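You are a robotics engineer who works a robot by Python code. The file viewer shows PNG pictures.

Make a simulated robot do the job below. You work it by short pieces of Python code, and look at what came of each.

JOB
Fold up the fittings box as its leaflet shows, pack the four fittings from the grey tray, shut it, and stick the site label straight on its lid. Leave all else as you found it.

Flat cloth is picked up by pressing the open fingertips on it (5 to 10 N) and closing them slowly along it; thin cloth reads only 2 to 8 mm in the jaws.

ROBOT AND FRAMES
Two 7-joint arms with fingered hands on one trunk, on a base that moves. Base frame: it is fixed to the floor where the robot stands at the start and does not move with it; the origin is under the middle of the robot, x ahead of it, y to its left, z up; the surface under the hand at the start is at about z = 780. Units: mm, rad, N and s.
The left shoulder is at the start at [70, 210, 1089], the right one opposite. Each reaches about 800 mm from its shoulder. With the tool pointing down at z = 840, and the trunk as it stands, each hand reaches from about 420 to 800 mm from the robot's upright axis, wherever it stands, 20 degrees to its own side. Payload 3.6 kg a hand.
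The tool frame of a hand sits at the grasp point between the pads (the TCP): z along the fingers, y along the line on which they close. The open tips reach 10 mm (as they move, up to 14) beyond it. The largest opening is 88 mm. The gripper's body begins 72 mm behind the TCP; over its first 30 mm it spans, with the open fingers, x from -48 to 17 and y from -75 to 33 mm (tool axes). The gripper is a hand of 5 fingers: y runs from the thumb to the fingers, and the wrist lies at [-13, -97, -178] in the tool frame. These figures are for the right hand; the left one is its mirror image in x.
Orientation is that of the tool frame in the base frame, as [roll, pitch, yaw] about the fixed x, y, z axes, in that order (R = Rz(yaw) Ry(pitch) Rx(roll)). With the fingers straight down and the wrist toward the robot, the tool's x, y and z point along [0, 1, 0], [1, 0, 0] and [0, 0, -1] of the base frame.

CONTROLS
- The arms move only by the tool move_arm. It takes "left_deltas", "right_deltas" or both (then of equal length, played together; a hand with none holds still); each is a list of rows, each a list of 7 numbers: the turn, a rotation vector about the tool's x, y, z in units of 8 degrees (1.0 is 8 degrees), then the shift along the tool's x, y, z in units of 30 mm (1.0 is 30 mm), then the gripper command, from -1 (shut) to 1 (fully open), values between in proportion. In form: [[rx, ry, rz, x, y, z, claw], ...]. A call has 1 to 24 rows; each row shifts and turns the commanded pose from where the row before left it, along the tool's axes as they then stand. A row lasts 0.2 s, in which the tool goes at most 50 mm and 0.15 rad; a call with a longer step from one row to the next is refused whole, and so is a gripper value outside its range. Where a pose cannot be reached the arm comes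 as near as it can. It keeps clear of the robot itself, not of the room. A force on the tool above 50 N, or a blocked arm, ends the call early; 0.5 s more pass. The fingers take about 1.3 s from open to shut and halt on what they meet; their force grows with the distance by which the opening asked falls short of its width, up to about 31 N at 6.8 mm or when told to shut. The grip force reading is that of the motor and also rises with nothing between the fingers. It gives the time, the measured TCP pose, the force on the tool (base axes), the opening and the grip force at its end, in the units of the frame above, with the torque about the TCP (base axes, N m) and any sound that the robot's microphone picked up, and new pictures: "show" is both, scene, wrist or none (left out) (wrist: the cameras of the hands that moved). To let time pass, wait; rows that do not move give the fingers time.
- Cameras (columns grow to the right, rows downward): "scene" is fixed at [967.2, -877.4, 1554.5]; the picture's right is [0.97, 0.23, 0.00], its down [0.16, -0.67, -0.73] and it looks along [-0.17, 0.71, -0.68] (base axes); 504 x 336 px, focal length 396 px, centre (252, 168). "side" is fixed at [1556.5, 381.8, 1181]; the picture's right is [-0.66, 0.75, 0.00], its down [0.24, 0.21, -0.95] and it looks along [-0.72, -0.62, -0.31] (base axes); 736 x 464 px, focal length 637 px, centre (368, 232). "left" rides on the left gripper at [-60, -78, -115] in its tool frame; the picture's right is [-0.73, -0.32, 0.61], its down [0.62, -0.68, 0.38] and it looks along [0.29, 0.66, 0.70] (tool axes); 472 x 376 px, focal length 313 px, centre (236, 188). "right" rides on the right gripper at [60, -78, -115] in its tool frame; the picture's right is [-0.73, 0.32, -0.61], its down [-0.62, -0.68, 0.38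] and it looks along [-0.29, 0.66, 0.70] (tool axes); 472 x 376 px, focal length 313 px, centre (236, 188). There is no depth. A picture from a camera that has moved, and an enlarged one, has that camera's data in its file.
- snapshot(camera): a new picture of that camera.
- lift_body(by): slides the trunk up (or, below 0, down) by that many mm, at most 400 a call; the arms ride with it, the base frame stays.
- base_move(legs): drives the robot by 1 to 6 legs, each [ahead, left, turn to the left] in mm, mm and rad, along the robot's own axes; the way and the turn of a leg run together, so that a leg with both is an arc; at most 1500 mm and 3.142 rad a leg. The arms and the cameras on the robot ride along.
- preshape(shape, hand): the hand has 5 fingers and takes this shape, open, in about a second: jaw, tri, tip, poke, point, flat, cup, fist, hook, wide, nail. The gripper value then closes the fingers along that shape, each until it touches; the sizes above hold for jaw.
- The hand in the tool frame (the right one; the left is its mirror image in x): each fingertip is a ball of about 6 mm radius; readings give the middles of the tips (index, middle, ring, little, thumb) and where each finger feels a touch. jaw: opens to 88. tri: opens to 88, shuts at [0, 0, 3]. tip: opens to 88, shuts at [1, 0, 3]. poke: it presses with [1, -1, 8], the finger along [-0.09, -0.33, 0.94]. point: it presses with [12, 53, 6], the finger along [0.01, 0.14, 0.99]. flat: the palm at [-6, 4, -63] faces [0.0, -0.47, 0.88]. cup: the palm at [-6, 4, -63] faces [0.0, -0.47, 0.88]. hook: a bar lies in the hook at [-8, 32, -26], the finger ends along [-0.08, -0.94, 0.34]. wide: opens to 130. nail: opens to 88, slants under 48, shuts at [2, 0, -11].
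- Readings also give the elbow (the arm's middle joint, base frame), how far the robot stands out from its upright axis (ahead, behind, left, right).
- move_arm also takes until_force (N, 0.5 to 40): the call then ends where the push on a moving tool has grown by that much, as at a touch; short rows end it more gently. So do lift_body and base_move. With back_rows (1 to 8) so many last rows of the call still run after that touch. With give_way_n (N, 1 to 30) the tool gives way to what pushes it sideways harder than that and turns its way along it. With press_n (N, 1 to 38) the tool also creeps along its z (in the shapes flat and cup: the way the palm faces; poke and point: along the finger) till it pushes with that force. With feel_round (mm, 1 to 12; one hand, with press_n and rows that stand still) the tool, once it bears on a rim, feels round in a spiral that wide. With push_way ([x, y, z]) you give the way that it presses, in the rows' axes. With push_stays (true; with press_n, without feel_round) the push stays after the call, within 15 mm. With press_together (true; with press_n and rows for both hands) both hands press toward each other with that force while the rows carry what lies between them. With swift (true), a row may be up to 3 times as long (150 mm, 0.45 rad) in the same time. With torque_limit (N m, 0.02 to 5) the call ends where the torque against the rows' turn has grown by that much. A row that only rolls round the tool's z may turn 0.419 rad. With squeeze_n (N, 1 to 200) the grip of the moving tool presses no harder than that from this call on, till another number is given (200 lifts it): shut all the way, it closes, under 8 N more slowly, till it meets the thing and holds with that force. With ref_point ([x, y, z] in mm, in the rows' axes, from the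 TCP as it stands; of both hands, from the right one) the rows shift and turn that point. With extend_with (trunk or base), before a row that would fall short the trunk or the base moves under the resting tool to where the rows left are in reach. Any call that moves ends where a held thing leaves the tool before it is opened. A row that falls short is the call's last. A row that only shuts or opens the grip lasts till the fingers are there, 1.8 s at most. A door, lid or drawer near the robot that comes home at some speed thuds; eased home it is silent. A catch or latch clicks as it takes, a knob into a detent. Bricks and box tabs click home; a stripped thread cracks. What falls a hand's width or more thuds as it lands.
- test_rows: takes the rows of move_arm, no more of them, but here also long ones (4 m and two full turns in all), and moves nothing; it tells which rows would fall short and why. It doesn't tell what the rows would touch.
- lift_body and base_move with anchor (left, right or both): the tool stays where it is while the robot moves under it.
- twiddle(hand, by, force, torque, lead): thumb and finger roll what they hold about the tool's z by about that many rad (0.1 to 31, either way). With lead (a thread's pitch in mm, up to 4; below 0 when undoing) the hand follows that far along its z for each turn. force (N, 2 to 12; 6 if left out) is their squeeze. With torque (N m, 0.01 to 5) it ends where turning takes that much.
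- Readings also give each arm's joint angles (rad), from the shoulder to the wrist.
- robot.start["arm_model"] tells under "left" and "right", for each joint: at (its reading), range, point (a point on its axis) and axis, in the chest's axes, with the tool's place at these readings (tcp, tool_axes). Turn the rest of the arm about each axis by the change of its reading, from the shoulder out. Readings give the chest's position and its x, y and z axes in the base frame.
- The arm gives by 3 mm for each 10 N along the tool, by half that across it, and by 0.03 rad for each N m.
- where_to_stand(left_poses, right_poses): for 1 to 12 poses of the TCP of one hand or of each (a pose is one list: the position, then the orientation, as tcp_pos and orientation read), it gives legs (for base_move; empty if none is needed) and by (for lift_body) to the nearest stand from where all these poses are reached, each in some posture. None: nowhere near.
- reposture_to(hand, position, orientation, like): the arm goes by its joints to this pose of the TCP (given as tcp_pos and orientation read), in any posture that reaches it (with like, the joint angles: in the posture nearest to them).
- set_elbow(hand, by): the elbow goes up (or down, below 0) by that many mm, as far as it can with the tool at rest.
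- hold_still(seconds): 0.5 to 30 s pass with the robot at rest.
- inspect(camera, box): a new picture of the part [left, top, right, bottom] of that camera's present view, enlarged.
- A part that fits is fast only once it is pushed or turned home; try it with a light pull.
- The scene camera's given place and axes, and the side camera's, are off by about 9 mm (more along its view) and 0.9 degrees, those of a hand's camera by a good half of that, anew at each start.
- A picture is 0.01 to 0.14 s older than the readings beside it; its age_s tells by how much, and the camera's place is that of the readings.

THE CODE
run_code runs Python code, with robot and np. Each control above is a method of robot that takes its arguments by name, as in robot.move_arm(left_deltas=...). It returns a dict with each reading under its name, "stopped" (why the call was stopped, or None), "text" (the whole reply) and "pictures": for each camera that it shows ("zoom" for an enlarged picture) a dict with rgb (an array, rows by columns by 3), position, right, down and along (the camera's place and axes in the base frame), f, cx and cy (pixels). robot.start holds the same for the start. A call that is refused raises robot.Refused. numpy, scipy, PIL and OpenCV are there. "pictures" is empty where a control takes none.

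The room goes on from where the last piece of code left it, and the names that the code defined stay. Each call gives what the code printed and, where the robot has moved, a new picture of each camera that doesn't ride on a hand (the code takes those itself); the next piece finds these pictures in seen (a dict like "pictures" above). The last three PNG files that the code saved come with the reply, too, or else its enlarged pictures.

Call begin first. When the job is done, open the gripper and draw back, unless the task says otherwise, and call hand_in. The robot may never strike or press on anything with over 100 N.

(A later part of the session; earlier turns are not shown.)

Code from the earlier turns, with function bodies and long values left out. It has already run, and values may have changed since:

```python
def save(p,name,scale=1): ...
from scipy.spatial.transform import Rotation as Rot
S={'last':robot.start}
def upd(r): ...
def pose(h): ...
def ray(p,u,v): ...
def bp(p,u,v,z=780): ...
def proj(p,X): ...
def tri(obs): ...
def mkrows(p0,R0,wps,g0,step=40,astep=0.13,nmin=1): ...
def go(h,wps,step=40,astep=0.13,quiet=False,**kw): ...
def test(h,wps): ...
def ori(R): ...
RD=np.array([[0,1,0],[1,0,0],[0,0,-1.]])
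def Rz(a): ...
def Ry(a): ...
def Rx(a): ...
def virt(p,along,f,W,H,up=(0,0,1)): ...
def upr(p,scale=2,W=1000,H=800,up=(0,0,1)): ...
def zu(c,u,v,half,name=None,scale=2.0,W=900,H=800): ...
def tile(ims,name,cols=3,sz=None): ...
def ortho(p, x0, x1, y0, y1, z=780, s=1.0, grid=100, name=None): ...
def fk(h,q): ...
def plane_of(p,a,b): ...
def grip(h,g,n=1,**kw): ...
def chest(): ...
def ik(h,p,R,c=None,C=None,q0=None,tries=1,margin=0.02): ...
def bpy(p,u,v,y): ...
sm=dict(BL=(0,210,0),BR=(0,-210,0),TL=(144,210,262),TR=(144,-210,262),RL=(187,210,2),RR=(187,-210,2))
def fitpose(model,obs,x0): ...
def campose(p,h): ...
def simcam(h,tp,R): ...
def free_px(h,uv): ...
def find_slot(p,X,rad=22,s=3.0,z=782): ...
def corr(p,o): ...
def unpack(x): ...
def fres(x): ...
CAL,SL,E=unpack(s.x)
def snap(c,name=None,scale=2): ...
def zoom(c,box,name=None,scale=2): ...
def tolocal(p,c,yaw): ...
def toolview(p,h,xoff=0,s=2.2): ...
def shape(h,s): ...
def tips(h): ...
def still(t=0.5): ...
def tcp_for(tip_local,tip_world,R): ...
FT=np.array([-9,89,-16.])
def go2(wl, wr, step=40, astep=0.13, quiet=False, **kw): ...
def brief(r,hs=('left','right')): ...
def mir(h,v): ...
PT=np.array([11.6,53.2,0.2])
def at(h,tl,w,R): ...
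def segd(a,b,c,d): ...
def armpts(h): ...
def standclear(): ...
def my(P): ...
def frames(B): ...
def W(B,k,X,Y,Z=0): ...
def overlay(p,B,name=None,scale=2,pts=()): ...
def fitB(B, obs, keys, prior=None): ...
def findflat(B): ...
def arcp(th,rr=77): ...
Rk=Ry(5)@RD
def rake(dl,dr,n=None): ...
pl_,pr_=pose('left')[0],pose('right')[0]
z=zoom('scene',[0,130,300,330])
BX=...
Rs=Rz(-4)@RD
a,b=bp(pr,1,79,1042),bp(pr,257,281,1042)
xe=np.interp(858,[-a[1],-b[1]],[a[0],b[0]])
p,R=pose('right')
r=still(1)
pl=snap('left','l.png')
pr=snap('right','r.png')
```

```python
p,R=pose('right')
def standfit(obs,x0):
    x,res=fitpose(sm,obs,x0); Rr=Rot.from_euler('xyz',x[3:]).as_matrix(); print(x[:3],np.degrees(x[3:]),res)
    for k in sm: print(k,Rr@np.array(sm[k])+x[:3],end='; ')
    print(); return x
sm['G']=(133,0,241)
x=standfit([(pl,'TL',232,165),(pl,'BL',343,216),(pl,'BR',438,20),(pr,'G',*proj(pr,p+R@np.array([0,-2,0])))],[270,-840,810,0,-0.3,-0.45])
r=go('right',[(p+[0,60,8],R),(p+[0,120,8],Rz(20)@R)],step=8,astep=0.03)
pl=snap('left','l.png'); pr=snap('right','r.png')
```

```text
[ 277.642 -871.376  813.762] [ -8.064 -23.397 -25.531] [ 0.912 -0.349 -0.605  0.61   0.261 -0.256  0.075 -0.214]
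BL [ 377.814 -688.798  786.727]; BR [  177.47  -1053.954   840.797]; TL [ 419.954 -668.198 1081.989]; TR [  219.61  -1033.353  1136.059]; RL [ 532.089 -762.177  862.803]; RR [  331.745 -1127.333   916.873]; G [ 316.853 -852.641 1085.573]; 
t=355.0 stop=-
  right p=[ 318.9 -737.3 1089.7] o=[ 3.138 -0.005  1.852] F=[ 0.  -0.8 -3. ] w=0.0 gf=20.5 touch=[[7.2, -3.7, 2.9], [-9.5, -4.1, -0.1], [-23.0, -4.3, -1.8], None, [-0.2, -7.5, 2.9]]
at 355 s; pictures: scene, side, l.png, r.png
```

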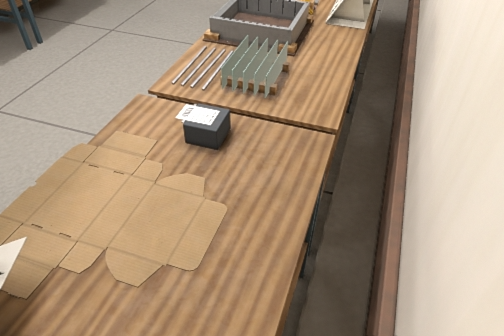

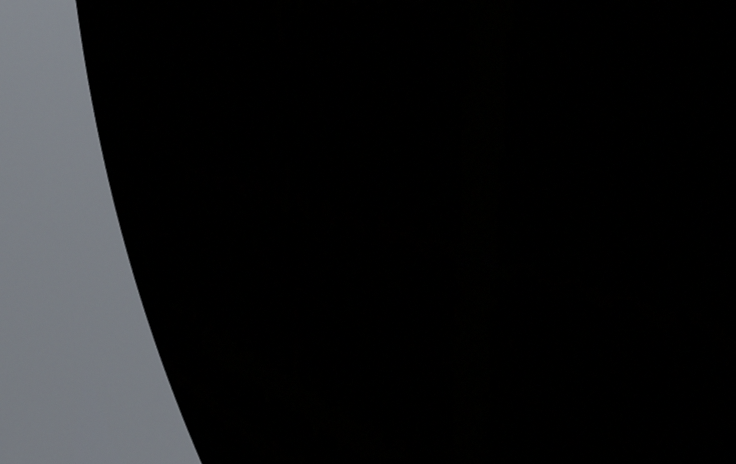

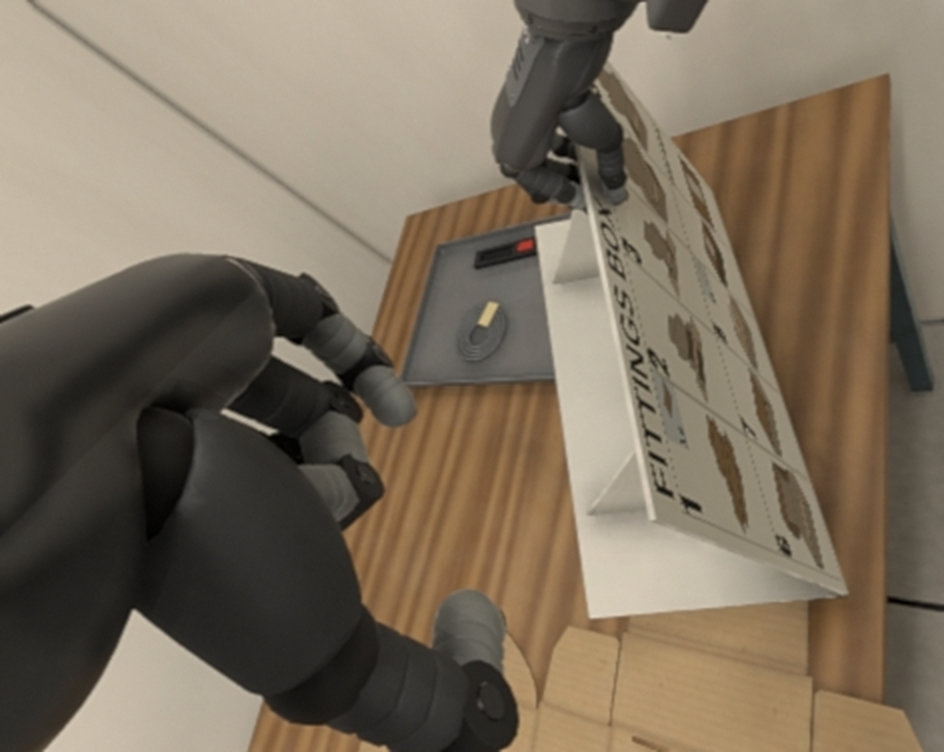

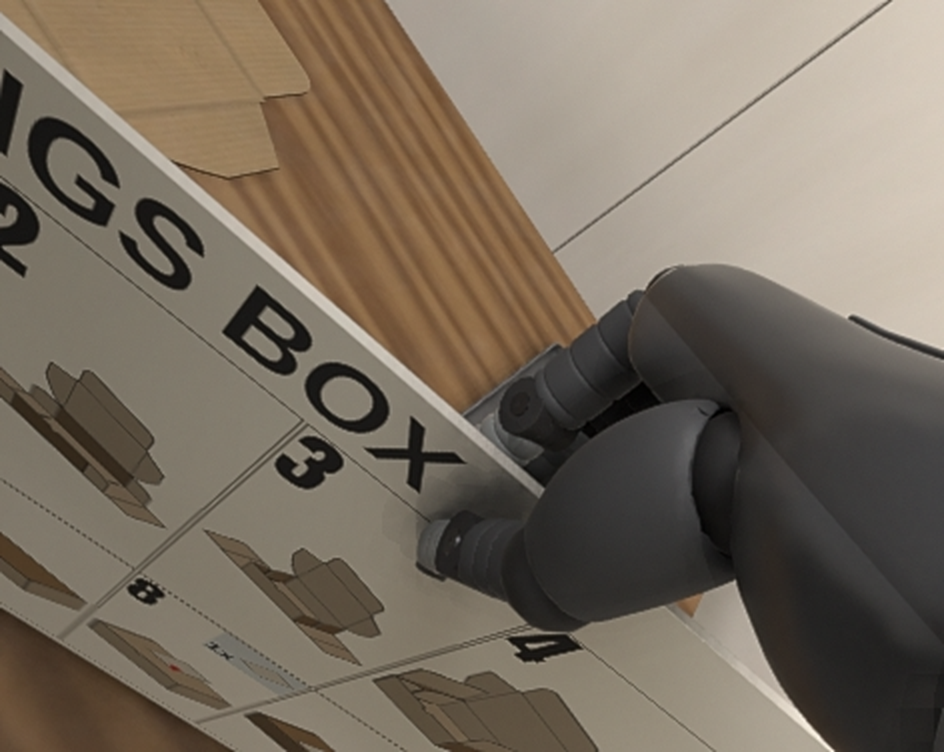

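```python
p,R=pose('right')
x=standfit([(pl,'TL',326,259),(pl,'BL',423.5,297.5),(pl,'RL',295,308.5),(pl,'RR',267.5,113),(pr,'G',*proj(pr,p+R@np.array([0,-4,0])))],[270,-740,810,0,-0.3,0.2])
r=go('right',[(p+[0,0,10],Rz(-5.5-np.degrees(x[5]))@R)],step=8,astep=0.03)
r=still(1); brief(r,('right',))
pl=snap('left','l.png')
```

```text
[ 292.424 -745.064  820.54 ] [ -1.    -24.623  14.028] [ 0.67  -1.789 -0.899  0.241  0.572  0.233  1.145 -1.315 -0.471 -1.058]
BL [ 243.01  -540.988  817.208]; BR [ 341.838 -949.14   823.871]; TL [ 263.012 -531.277 1115.345]; TR [ 361.841 -939.429 1122.008]; RL [ 407.119 -499.949  896.939]; RR [ 505.947 -908.102  903.603]; G [ 311.301 -736.012 1095.006]; 
t=357.8 stop=-
  right p=[ 318.5 -734.8 1102.7] o=[3.133 0.    1.508] F=[-0.8  0.5 -2.6] w=0.0 gf=20.0 touch=[[6.3, 1.0, 3.5], [-6.5, -3.7, -1.3], None, None, [0.0, -5.1, 3.3]]
t=358.8 stop=-
  right p=[ 318.5 -735.2 1102.6] o=[ 3.136 -0.001  1.511] F=[ 0.16  0.09 -2.58] w=0.0 gf=19.9 touch=[[6.2, 0.0, 2.7], [-8.4, -4.0, -1.3], None, None, [-0.1, -5.6, 3.6]]
at 359 s; pictures: scene, side, l.png
```

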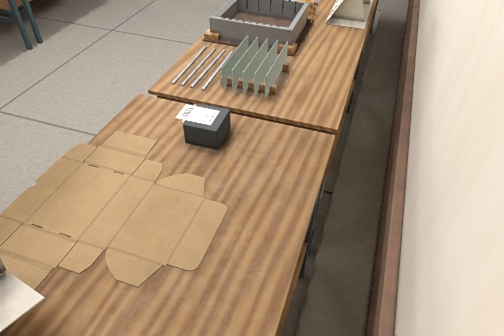

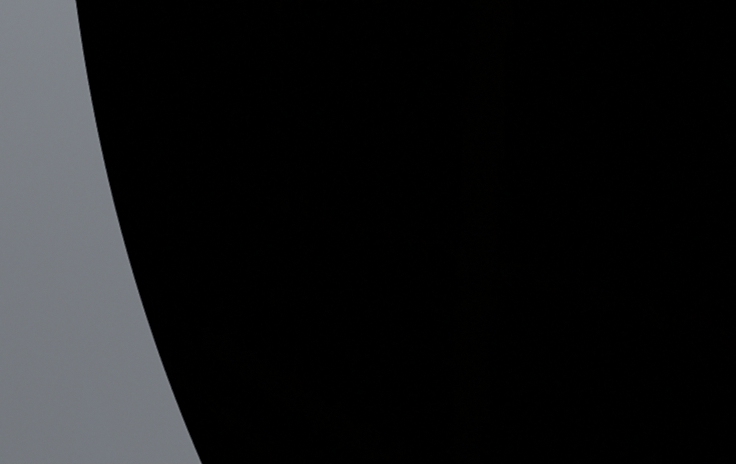

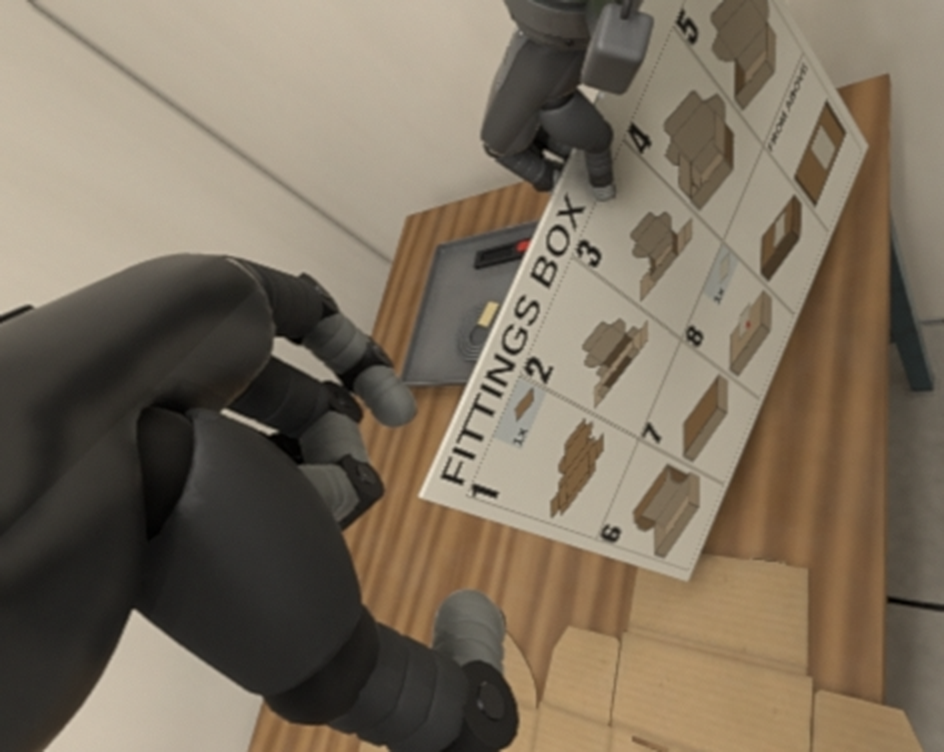

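```python
go('left',[(np.array([330,-260,1230]),Rz(-35)@RD)],quiet=True)
p,R=pose('right')
r=go('right',[(p+[60,40,0],Rz(12)@R)],step=8,astep=0.02)
r=upd(robot.base_move(legs=[[0,130,0],[330,0,0]],until_force=10)); brief(r,('right',)); print(r['robot x, y, heading'],r['chest position'])
pl=snap('left','l.png')
```

```text
t=364.8 stop=-
  right p=[ 379.5 -695.6 1103.2] o=[ 3.138 -0.004  1.714] F=[-0.9 -0.2 -3.1] w=0.0 gf=19.9 touch=[[4.3, -0.8, 3.3], [-7.9, -4.3, -1.1], [-21.2, -8.6, -0.4], None, [-1.9, -5.9, 3.2]]
t=374.7 stop=-
  right p=[ 710.2 -560.9 1103. ] o=[ 3.139 -0.005  1.717] F=[-0.9 -0.1 -2.8] w=0.0 gf=19.8 touch=[[8.2, 0.0, 3.0], [-7.1, -5.9, -0.9], [-20.7, -10.5, -5.1], None, [-0.9, -5.7, 2.7]]
[169.4, -349.9, 0.009] [172.7, -352.2, 1354.5]
at 375 s; pictures: scene, side, l.png
```

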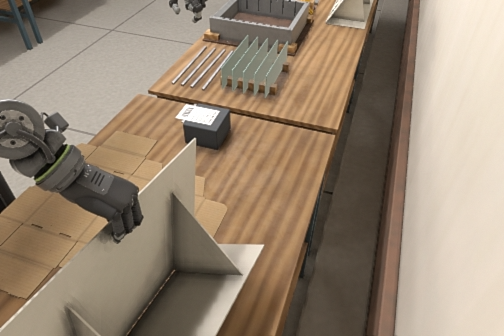

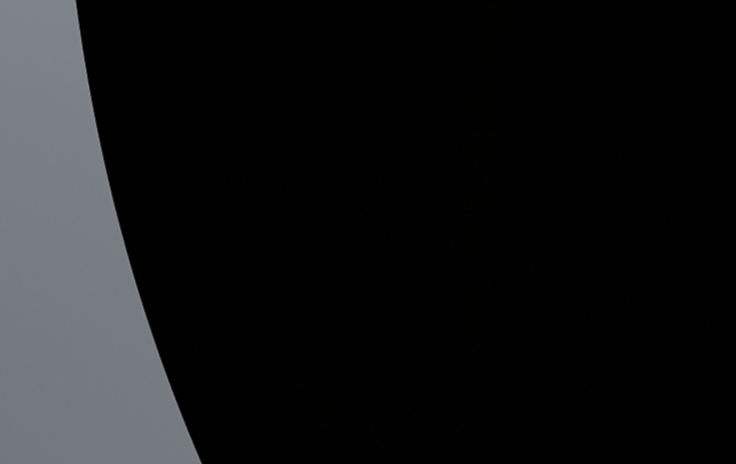

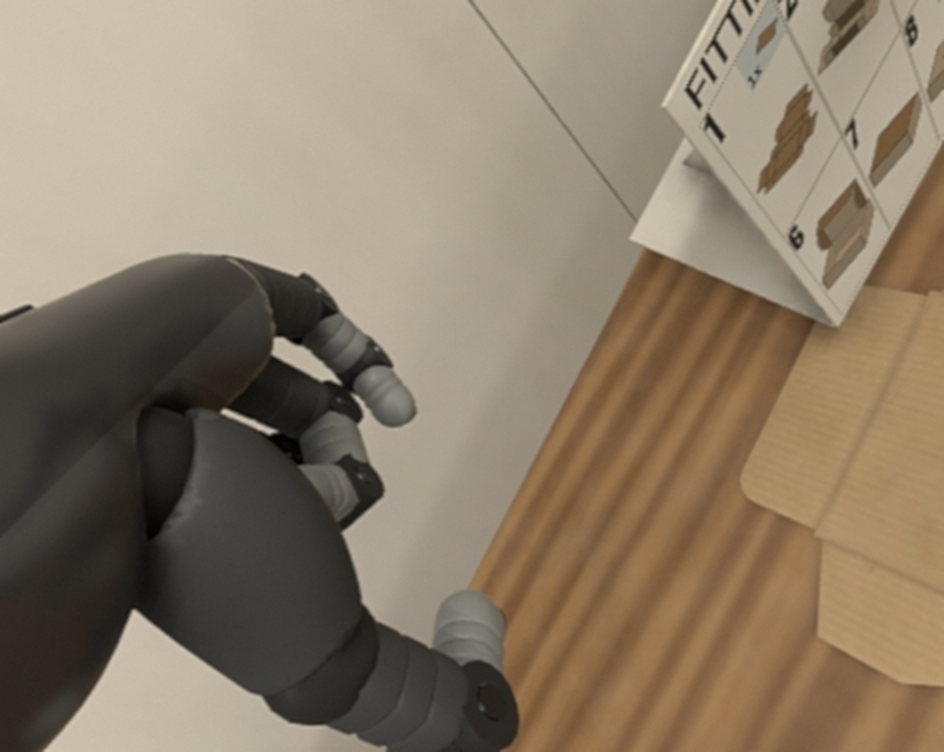

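```python
p,R=pose('right'); s2=corr(seen['scene'],CAL['scene']); pr=snap('right')
x=standfit([(pl,'TL',331,52),(pl,'BL',418,163),(pl,'RL',315,119),(s2,'TL',195.5,139),(s2,'RL',264,245),(pr,'G',*proj(pr,p+R@np.array([0,-4,0])))],[680,-560,820,0,-0.3,-0.1])
r=upd(robot.lift_body(by=-100,anchor='right')); print(r['stopped'],r['chest position'],r['left_tcp_pos'])
go('left',[(np.array([600,-250,1150]),Rz(-30)@RD)],quiet=True)
p,R=pose('right')
d=np.array([785,-550,0])-x[:3]; d[2]=-10
r=go('right',[(p+d,Rz(np.clip(-5.5-np.degrees(x[5]),-5,5)*0.6)@R)],step=8,astep=0.02)
pl=snap('left','l.png')
```

```text
[ 688.581 -581.409  825.031] [ -5.116 -25.286  -8.056] [ 0.02  -1.81  -1.09  -0.898  0.729  0.457 -1.31   1.05  -1.113  0.855 -0.888 -1.056]
BL [ 725.812 -375.43   808.098]; BR [ 651.35  -787.387  841.964]; TL [ 747.641 -354.922 1105.559]; TR [ 673.179 -766.88  1139.425]; RL [ 892.409 -398.829  889.773]; RR [ 817.948 -810.786  923.639]; G [ 709.146 -562.613 1098.881]; 
None [172.0, -353.2, 1255.8] [658.1, -125.7, 1130.5]
t=381.5 stop=-
  right p=[ 805.2 -529.4 1091.3] o=[ 3.138 -0.006  1.746] F=[-0.2 -0.4 -3.2] w=0.0 gf=20.1 touch=[[7.1, -0.5, 3.0], [-6.8, -4.2, -0.3], [-19.7, -6.6, -4.6], None, [-0.2, -6.4, 3.4]]
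at 382 s; pictures: scene, side, l.png
```

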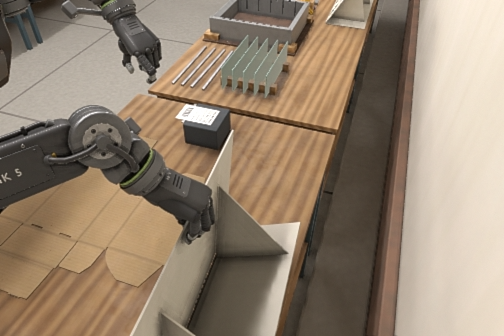

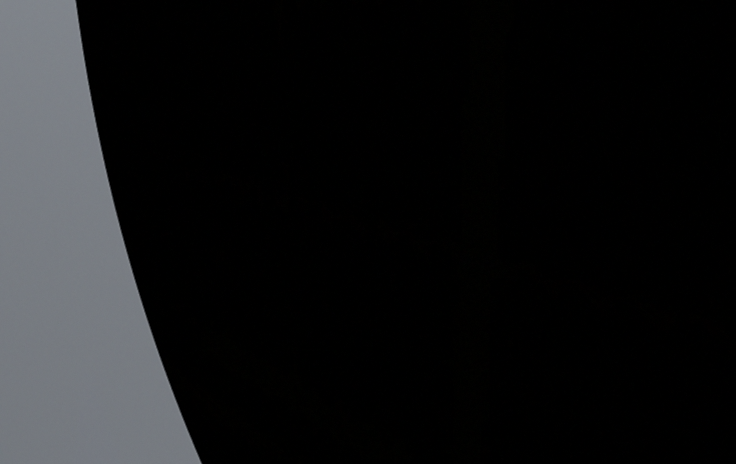

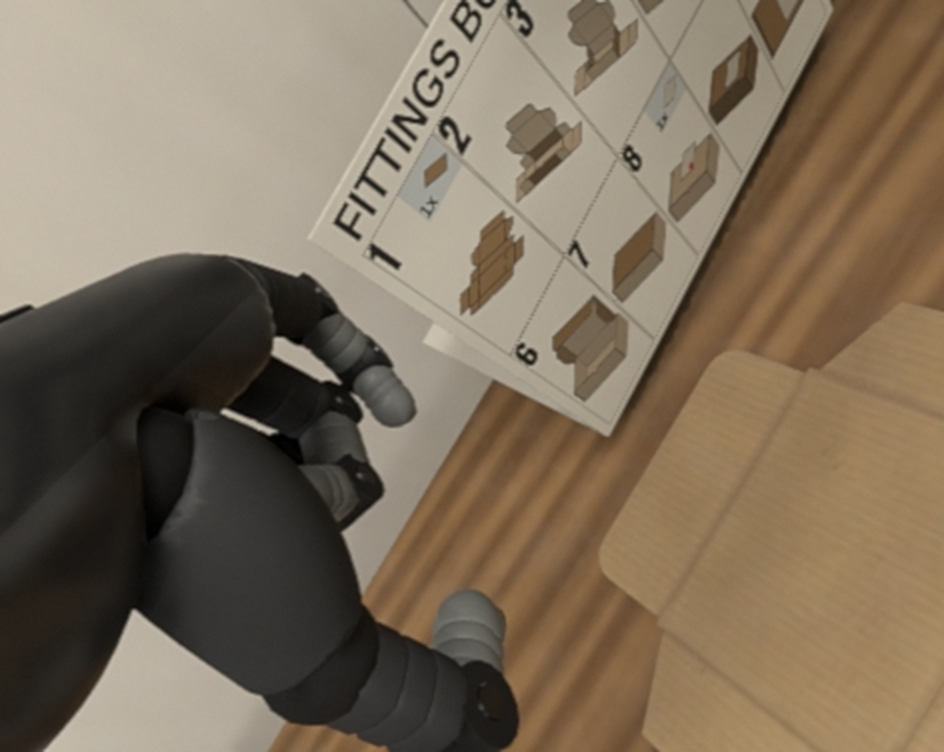

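```python
p,R=pose('right')
grip('right',-1,1,squeeze_n=14)
r=go('right',[(p+[4,0,-20],R),(p+[14,0,-36],R)],step=3,until_force=4)
r=still(0.6); brief(r,('right',))
pl=snap('left','l.png')
```

```text
t=385.6 stop=-
  right p=[ 820.4 -529.2 1057. ] o=[ 3.138 -0.006  1.746] F=[1.  0.  0.3] w=0.0 gf=14.2 touch=[[5.9, -2.0, 2.5], [-7.6, -4.4, 0.4], [-21.4, -4.8, -4.6], None, [-0.6, -5.6, 3.0]]
t=386.2 stop=-
  right p=[ 820.2 -529.2 1056.8] o=[ 3.138 -0.006  1.746] F=[ 0.48 -0.21  1.51] w=0.0 gf=13.9 touch=[[5.6, -1.7, 3.2], [-6.8, -4.6, -0.1], [-21.6, -5.7, -5.1], None, [-0.6, -6.0, 2.9]]
at 386 s; pictures: scene, side, l.png
```

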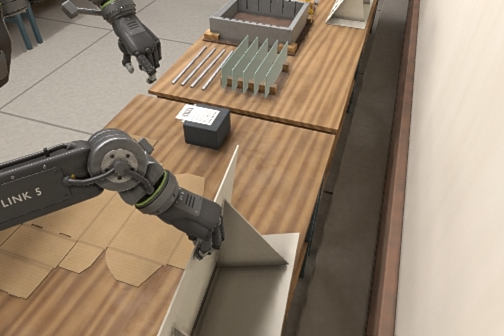

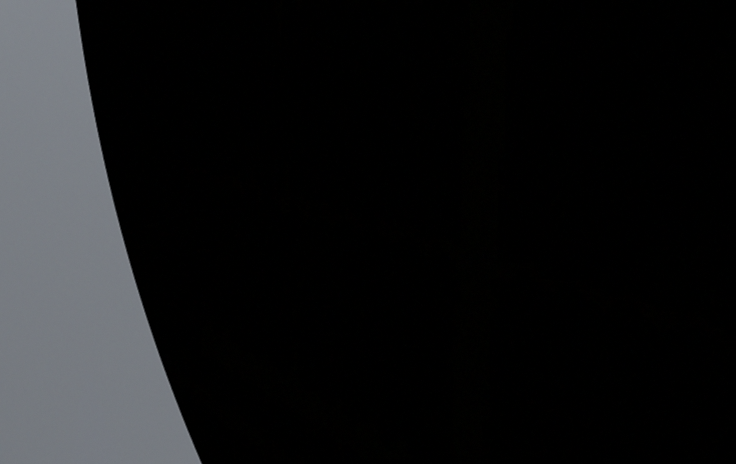

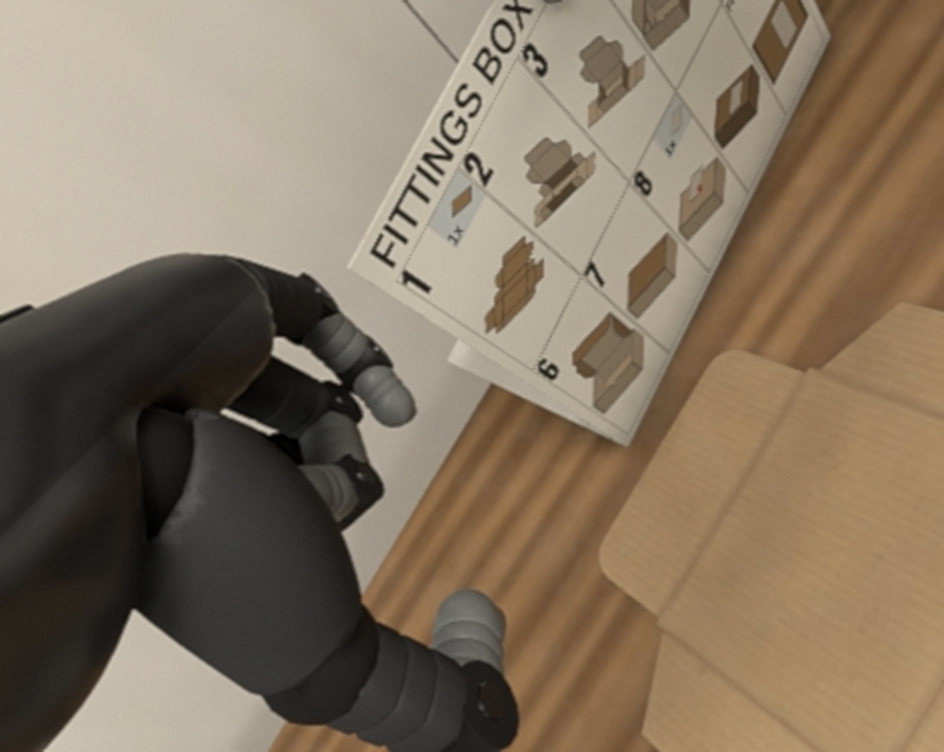

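```python
p,R=pose('right'); s2=corr(seen['scene'],CAL['scene']); pr=snap('right')
x=standfit([(pl,'TL',174,133.5),(pl,'BL',314,223),(pl,'RL',223.5,180.5),(pl,'BR',415.5,18.5),(s2,'TL',237.5,146),(s2,'RL',299.5,234)],[785,-540,780,0,-0.3,-0.1])
yw=x[5]; d=np.array([np.cos(yw),np.sin(yw),0]); s_=(p-x[:3])@d; hgt=p[2]-780.5; rho=np.hypot(s_,hgt); a0=np.arctan2(s_,hgt); a1=a0-x[4]
print(s_,rho,np.degrees([a0,a1]))
B=p-d*s_;B[2]=780.5
grip('right',-1,1,squeeze_n=10)
wps=[(B+d*(rho*np.sin(a))+[0,0,rho*np.cos(a)+1],R) for a in np.linspace(a0,a1-0.02,12)[1:]]
print(wps[-1][0]); print(ik('right',*wps[-1])[:2])
```

```text
[ 784.544 -529.917  782.826] [ -0.229 -22.234  -0.467] [ 0.442  0.079 -1.358 -0.473  1.662 -0.352 -0.236  0.159  0.548 -0.607 -0.851 -0.657]
BL [ 786.572 -319.929  782.049]; BR [ 782.517 -739.906  783.603]; TL [ 820.735 -319.159 1079.055]; TR [ 816.68  -739.137 1080.609]; RL [ 958.906 -321.324  854.659]; RR [ 954.85  -741.302  856.213]; G [ 816.471 -529.214 1056.231]; 
35.64855068767167 278.5902172836144 [ 7.352 29.586]
[ 917.223 -529.99  1026.469]
(np.float64(0.0024578617428631286), array([ 1.426,  0.325, -1.397,  0.658,  1.27 , -0.898,  0.203]))
at 387 s; pictures: scene, side
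```

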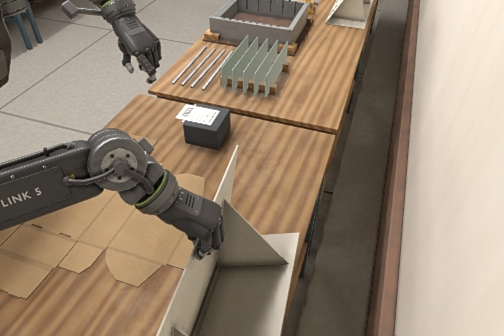

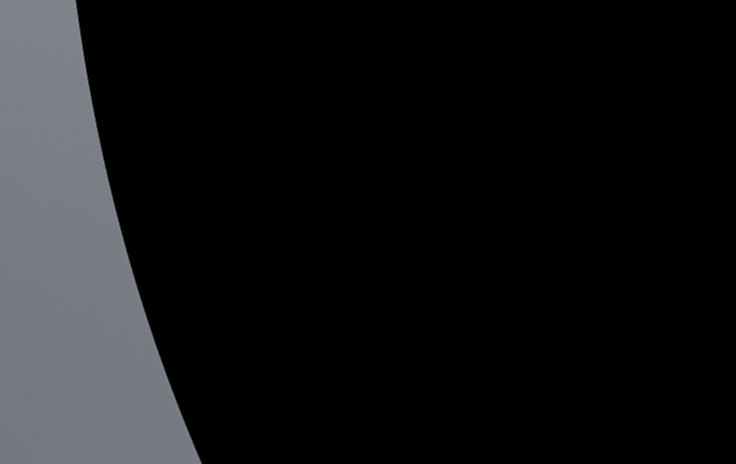

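```python
r=go('right',wps,step=10,until_force=7)
r=still(0.6); brief(r,('right',))
STAND_TCP2,STAND_R2=pose('right')
snap('left','l.png');
```

```text
t=391.4 stop=-
  right p=[ 917.4 -529.4 1029. ] o=[-3.127 -0.009  1.741] F=[ 2.  -1.3  6.1] w=0.0 gf=10.2 touch=[[6.4, 7.9, -21.1], [-8.3, -4.9, -2.4], [-22.8, -5.0, -6.0], [-35.7, -2.6, -13.7], [-1.3, -9.8, 5.1]]
t=392.0 stop=-
  right p=[ 917.5 -529.4 1028.9] o=[-3.129 -0.008  1.742] F=[ 1.73 -0.57  5.73] w=0.0 gf=10.0 touch=[[7.3, 7.8, -20.8], [-7.8, -5.7, -1.4], [-21.9, -4.3, -5.9], [-35.9, -3.3, -13.9], [-0.5, -10.3, 4.9]]
at 392 s; pictures: scene, side, l.png
```

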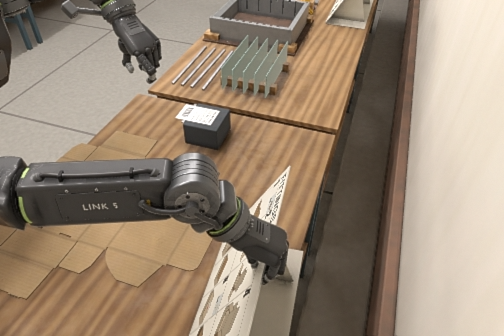

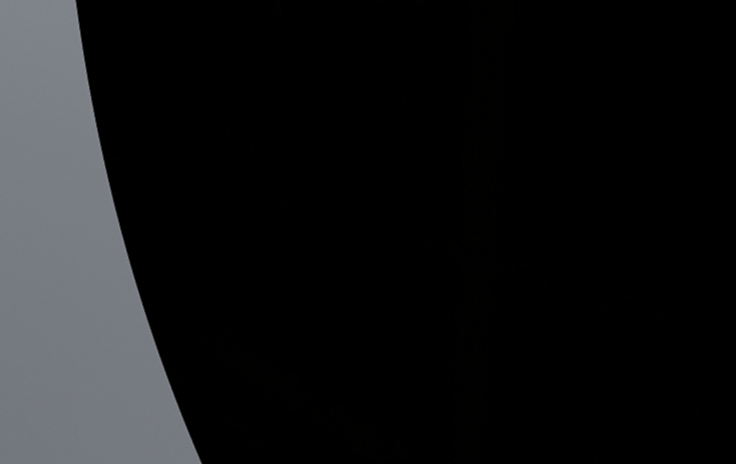

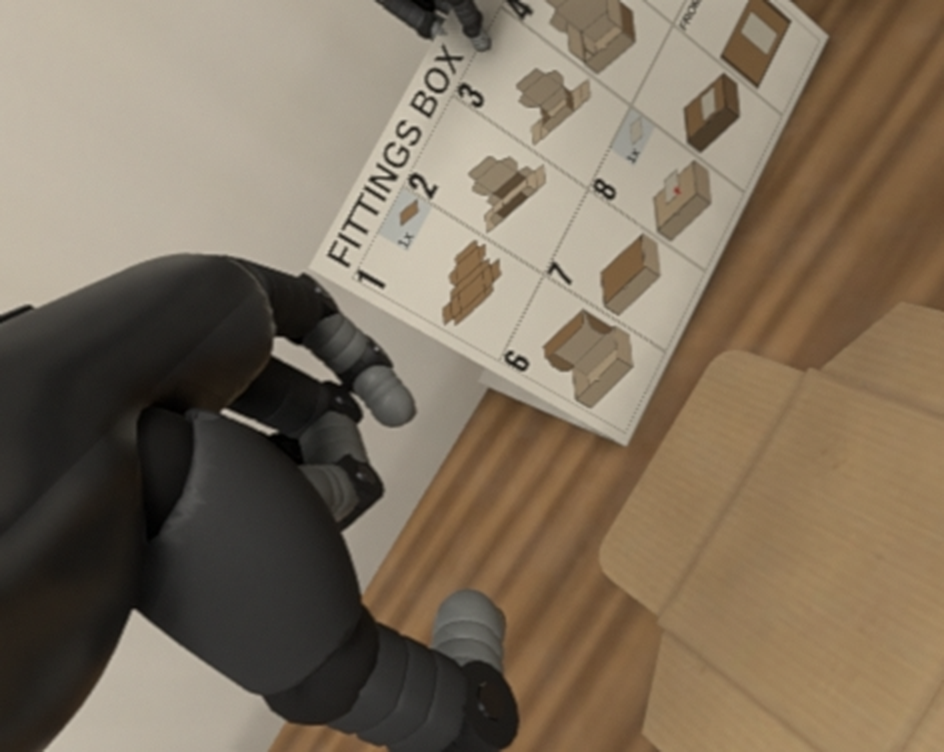

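```python
p,R=pose('right')
go('right',[(p+[0,0,2.5],R)],quiet=True)
grip('right',-0.5,1); grip('right',0.5,1,squeeze_n=200)
r=still(0.5); brief(r,('right',))
r=go('right',[(p+[0,0,60],R),(np.array([760,-500,1150]),RD,1)],step=25)
s2=zoom('scene',[150,150,350,336],'z.png'); pl=snap('left','l.png')
r=upd(robot.base_move(legs=[[-400,70,0]])); brief(r); print(r['robot x, y, heading'])
```

```text
t=397.2 stop=-
  right p=[ 915.7 -530.  1030.3] o=[-3.101 -0.007  1.738] F=[-0.12 -0.07  0.32] w=67.7 gf=0.1
t=399.8 stop=-
  right p=[ 756.2 -503.5 1139.6] o=[ 3.097 -0.009  1.578] F=[-0.1  0.2 -0.3] w=86.5 gf=0.0
t=402.7 stop=-
  left p=[ 197.4 -184.  1152.4] o=[ 3.141 -0.002  1.04 ] F=[-0.2  0.5  0.3] w=48.8 gf=0.1
  right p=[ 350.7 -439.6 1140.7] o=[ 3.097 -0.009  1.572] F=[ 0.3 -0.1  0.1] w=86.5 gf=0.2
[-232.9, -282.7, 0.003]
at 403 s; pictures: scene, side, z.png, l.png
```

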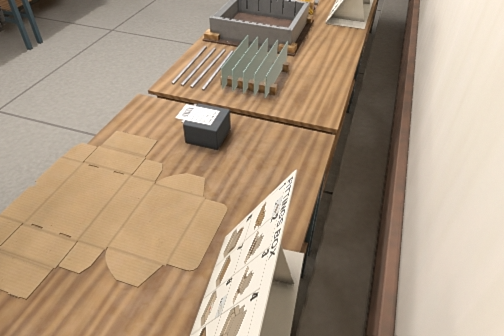

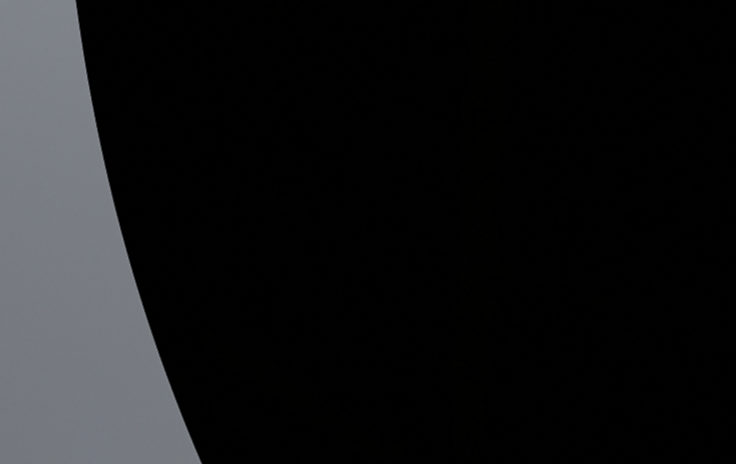

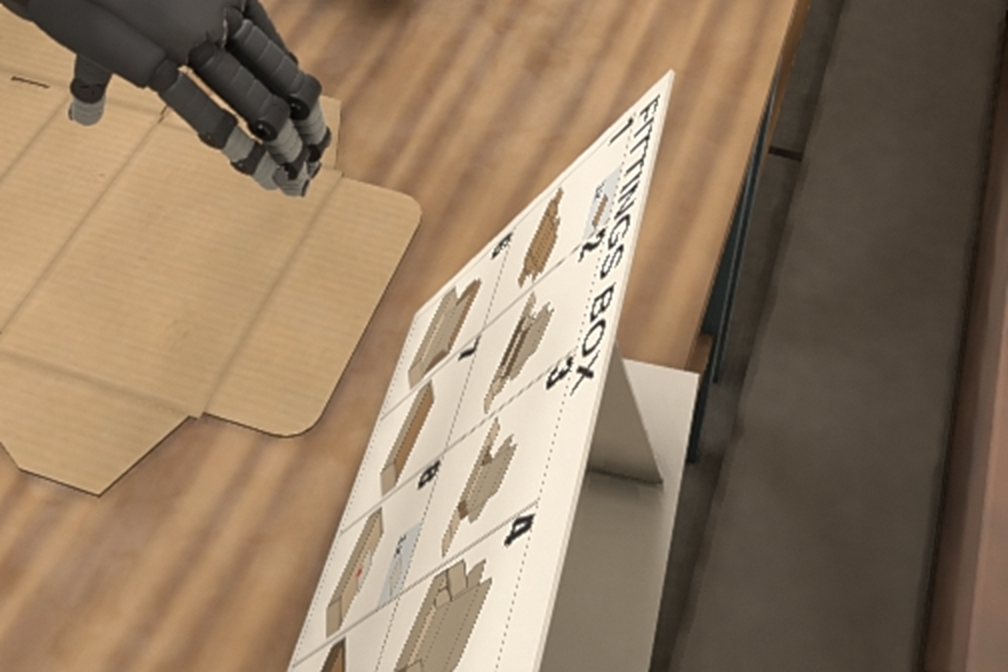

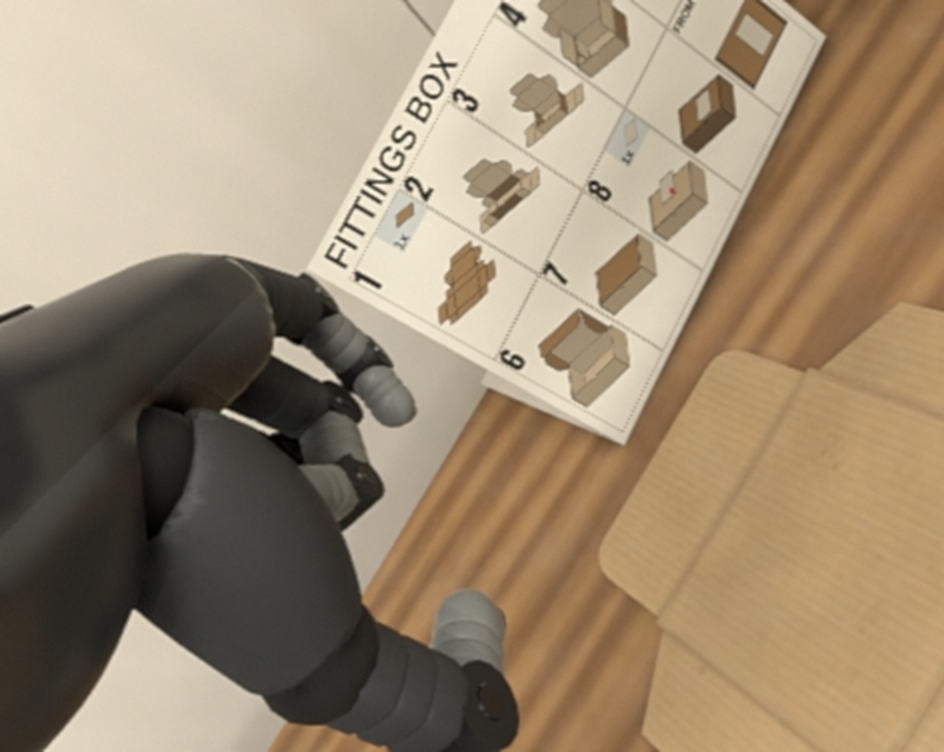

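```python
STOP=[np.array([932,-320,1042.]),np.array([928,-740,1042.])]
def fine(h,p,R,tol=1.5,atol=0.012,**kw):
    for i in range(2):
        p0,R0=pose(h)
        if np.linalg.norm(p0-p)<tol and np.linalg.norm(Rot.from_matrix(R0.T@R).as_rotvec())<atol: break
        r=go(h,[(p,R)],quiet=True,**kw)
        if r['stopped']: break
shape('right','flat'); shape('left','point')
def RB(yaw=0,pitch=0,roll=0):  # hand orientation relative to the box: yaw, forward tilt, roll
    return Rz(BX['yaw']+yaw)@Ry(-pitch)@Rx(roll)@RD
for bx in (-230,-190,-150):
  for zc in (1080,1150):
    c=np.array([bx,-283,zc]); out=[]
    for h,ps in (('left',at('left',PT,W(BX,'base',30,80,6),RB(-60))),('right',at('right',FT,W(BX,'base',-170,-70,-16),RB(15,20))),('right',at('right',FT,W(BX,'base',-30,-70,35),RB(15,20)))):
        e,q,pts=ik(h,*ps,c,np.eye(3),tries=2); out.append((round(e,1),q.round(1),pts[3].round(),pts[5].round()))
    print(bx,zc); [print('   ',o) for o in out]
```

```text
-230 1080
    (np.float64(0.0), array([ 1.2,  0.5, -1.3,  1. ,  1.7, -1. , -0.8]), array([105.,  52., 991.]), array([375., -59., 966.]))
    (np.float64(0.0), array([ 0.3,  0.7, -1.3,  2.3, -0.5, -1.4,  1.3]), array([ -83., -662.,  836.]), array([ -26., -376.,  854.]))
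    (np.float64(0.0), array([ 1.2,  0.7, -1.8,  2.1,  0. , -1.3,  1.6]), array([  70., -669.,  981.]), array([ 113., -390.,  905.]))
-230 1150
    (np.float64(0.0), array([ 1.1,  0.4, -1.3,  0.9,  1.7, -1. , -1. ]), array([ 103.,   28., 1030.]), array([375., -59., 966.]))
    (np.float64(0.0), array([ 0.6,  0.7, -1.8,  2.1, -0.5, -1.4,  1.7]), array([ -20., -658.,  933.]), array([ -26., -376.,  854.]))
    (np.float64(0.0), array([ 1.1,  0.6, -1.8,  2. , -0.1, -1.2,  1.7]), array([  61., -656., 1016.]), array([ 113., -390.,  905.]))
-190 1080
    (np.float64(0.0), array([ 1.2,  0.6, -1.4,  1.3,  1.7, -0.9, -0.6]), array([125.,  90., 995.]), array([375., -59., 966.]))
    (np.float64(0.0), array([ 0.1,  0.7, -1.3,  2.4, -0.6, -1.4,  1.2]), array([ -89., -660.,  824.]), array([ -26., -376.,  854.]))
    (np.float64(0.0), array([ 1.2,  0.7, -1.8,  2.2, -0. , -1.4,  1.7]), array([ 104., -674.,  976.]), array([ 113., -390.,  905.]))
-190 1150
    (np.float64(0.0), array([ 1.1,  0.6, -1.3,  1.2,  1.7, -0.9, -0.8]), array([ 122.,   73., 1031.]), array([375., -59., 966.]))
    (np.float64(0.0), array([ 0.4,  0.7, -1.6,  2.2, -0.7, -1.4,  1.6]), array([ -31., -663.,  911.]), array([ -26., -376.,  854.]))
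    (np.float64(0.0), array([ 1. ,  0.7, -1.9,  2.1, -0.2, -1.3,  1.8]), array([  93., -662., 1010.]), array([ 113., -390.,  905.]))
-150 1080
    (np.float64(0.0), array([ 1.2,  0.8, -1.4,  1.5,  1.6, -0.9, -0.5]), array([ 146.,  120., 1004.]), array([375., -59., 966.]))
    (np.float64(0.0), array([-0. ,  0.7, -1.3,  2.4, -0.8, -1.4,  1.2]), array([ -87., -660.,  822.]), array([ -26., -376.,  854.]))
    (np.float64(0.0), array([ 0.4,  0.7, -1.1,  2.4, -0.2, -1.4,  1.1]), array([  23., -662.,  846.]), array([ 113., -390.,  905.]))
-150 1150
    (np.float64(0.0), array([ 1.1,  0.7, -1.4,  1.4,  1.6, -0.8, -0.6]), array([ 144.,  105., 1041.]), array([375., -59., 966.]))
    (np.float64(0.0), array([ 0.2,  0.7, -1.6,  2.2, -0.8, -1.4,  1.5]), array([ -35., -665.,  899.]), array([ -26., -376.,  854.]))
    (np.float64(0.0), array([ 0.9,  0.7, -1.8,  2.2, -0.3, -1.4,  1.7]), array([ 109., -671.,  988.]), array([ 113., -390.,  905.]))
at 405 s; pictures: scene, side
```

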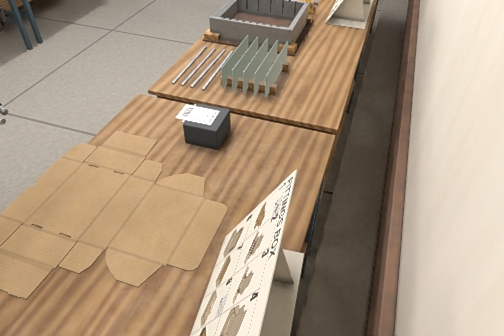

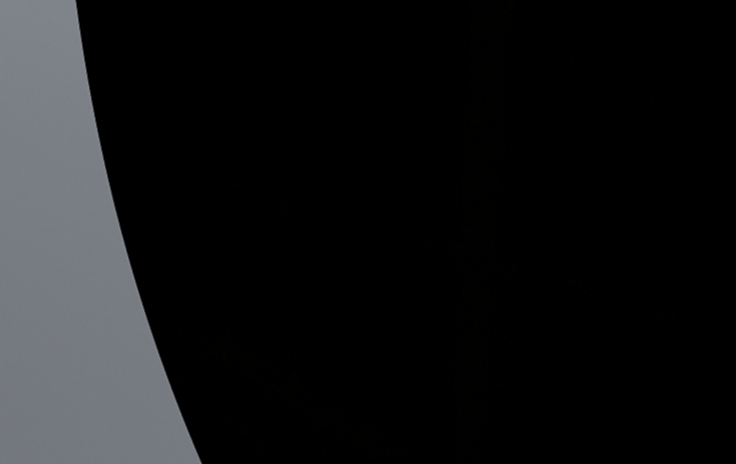

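```python
r=upd(robot.base_move(legs=[[-15,0,0]])); r=upd(robot.lift_body(by=-110)); print(r['chest position'])
RLh=RB(-60)
go('left',[at('left',PT,W(BX,'base',30,80,100),RLh),at('left',PT,W(BX,'base',30,80,14),RLh)],quiet=True)
r=go('left',[at('left',PT,W(BX,'base',30,80,0),RLh)],step=2,until_force=4)
p,R=pose('left'); r=go('left',[(p,R,None,4)],press_n=8,push_stays=True)
Rf=RB(10,20)
r=go('right',[at('right',FT,W(BX,'base',-120,-60,120),Rf),at('right',FT,W(BX,'base',-178,-60,40),Rf)]); 
fine('right',*at('right',FT,W(BX,'base',-178,-60,40),Rf))
r=go('right',[at('right',FT,W(BX,'base',-178,-60,-14),Rf)],step=10,until_force=3)
print(tips('right'),r['right_elbow'],r['right_joint angles'])
overlay(snap('right'),BX,'r.png'); overlay(snap('left'),BX,'l.png');
```

```text
[-245.6, -285.1, 1144.8]
t=413.3 stop=stopped in row 7 (left hand): the force on the tool changed by as much as was asked; the commanded pose now li
  left p=[ 403.9 -152.4  787.2] o=[3.134 0.002 0.424] F=[-1.2  0.6  3. ] w=0.1 gf=0.0 touch=[[-11.7, 53.0, 3.5], None, None, None, None]
t=414.7 stop=-
  left p=[ 404.  -152.   787.1] o=[3.13  0.001 0.425] F=[-0.3   1.02  5.38] w=80.5 gf=0.1 touch=[[-13.2, 56.5, 2.2], None, None, None, None]
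  {'left_still pressing with': 8}
t=417.5 stop=-
  right p=[ 175.6 -323.2  858.4] o=[2.799 0.002 1.644] F=[ 0.   0.2 -0.8] w=80.8 gf=0.1
  {'left_still pressing with': 8, 'right hand out of reach, approached as far as the arm can': 'row 8 (row 8: joint 3, 6 at its end (1 is at the shoulder); short by 35.0 mm and 0.017 rad)'}
t=419.6 stop=-
  right p=[ 173.4 -321.1  845. ] o=[2.819 0.005 1.651] F=[-0.1 -0.4  0.2] w=80.8 gf=0.0
  {'left_still pressing with': 8, 'right hand out of reach, approached as far as the arm can': 'row 2 (row 2: joint 3, 6 at its end (1 is at the shoulder); short by 12.0 mm and 0.017 rad)'}
[[ 242.583 -306.081  890.549]
 [ 252.001 -322.987  889.316]
 [ 246.824 -341.862  889.497]
 [ 227.867 -363.417  896.094]
 [ 202.255 -283.599  898.674]] [117.0, -470.8, 1233.3] [1.925, -0.021, -2.562, 2.292, 0.422, -1.419, 2.69]
at 420 s; pictures: scene, side, r.png, l.png
```

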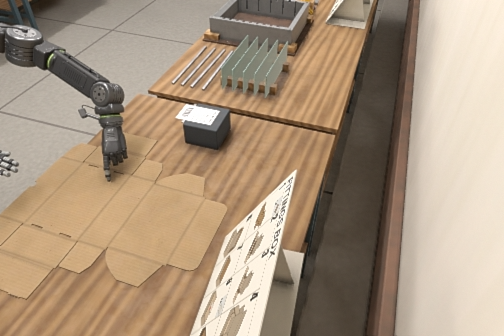

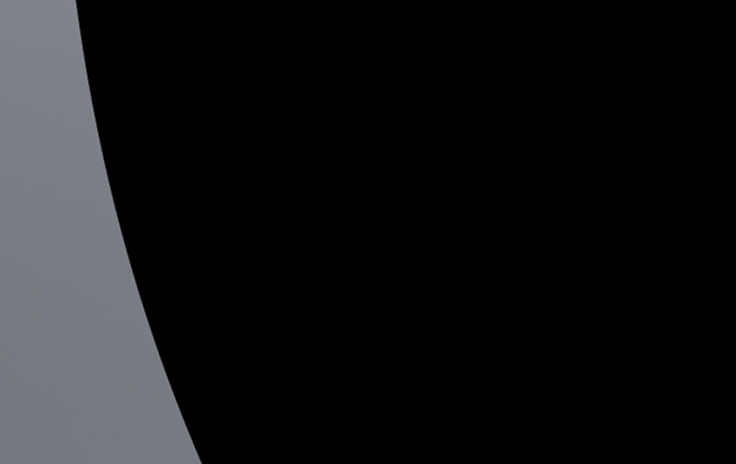

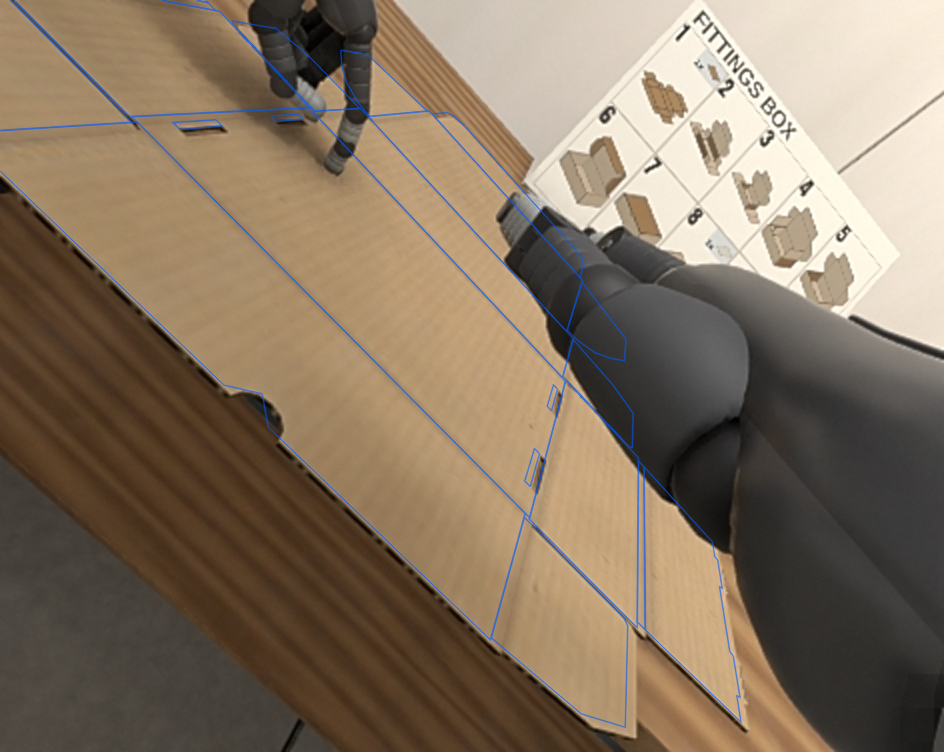

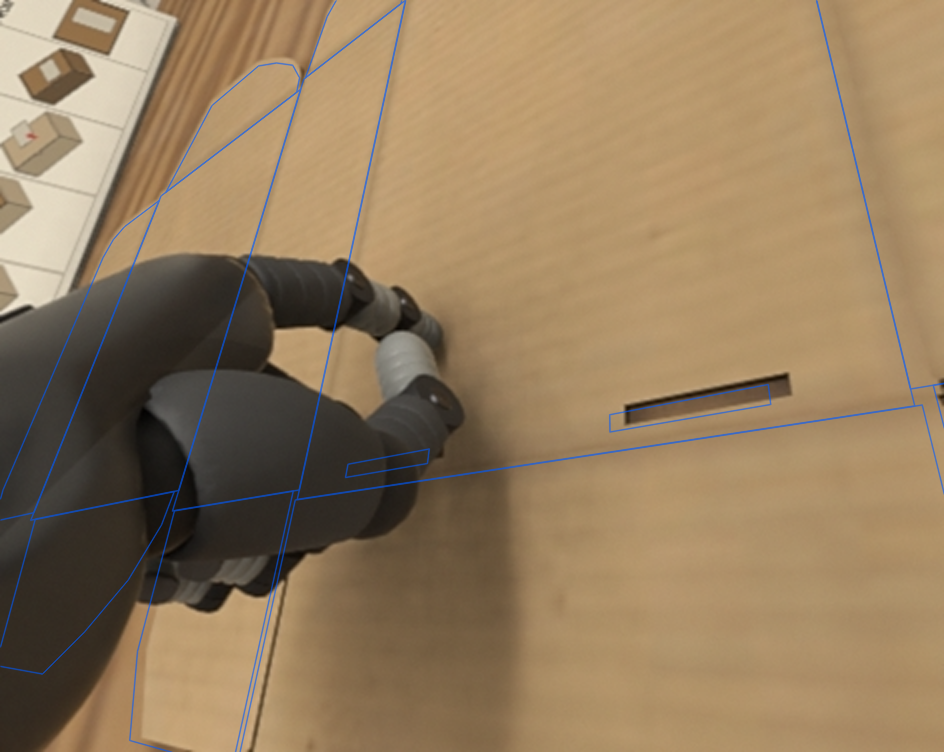

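```python
r=upd(robot.set_elbow(hand='right',by=-250)); print(r['stopped'],r['right_elbow'],r['right_joint angles'])
tgt=at('right',FT,W(BX,'base',-178,-60,40),Rf)
test('right',[tgt,at('right',FT,W(BX,'base',-178,-60,-14),Rf)]);
```

```text
None [114.1, -473.5, 1229.1] [1.925, -0.021, -2.562, 2.292, 0.422, -1.421, 2.691]
right hand would fall short: row 1, 2 (row 1: joint 3, 6 at its end (1 is at the shoulder); short by 88.0 mm and 0.035 rad; another posture of the arm reaches the last pose; with extend_with the robot looks for a place from which the rows are in reach)
right fingertips at the last pose, as now bent (base frame): [[182.0, -307.0, 769.0], [193.0, -326.0, 768.0], [186.0, -344.0, 768.0], [168.0, -364.0, 774.0], [142.0, -286.0, 776.0]]
at 420 s; pictures: scene, side
```

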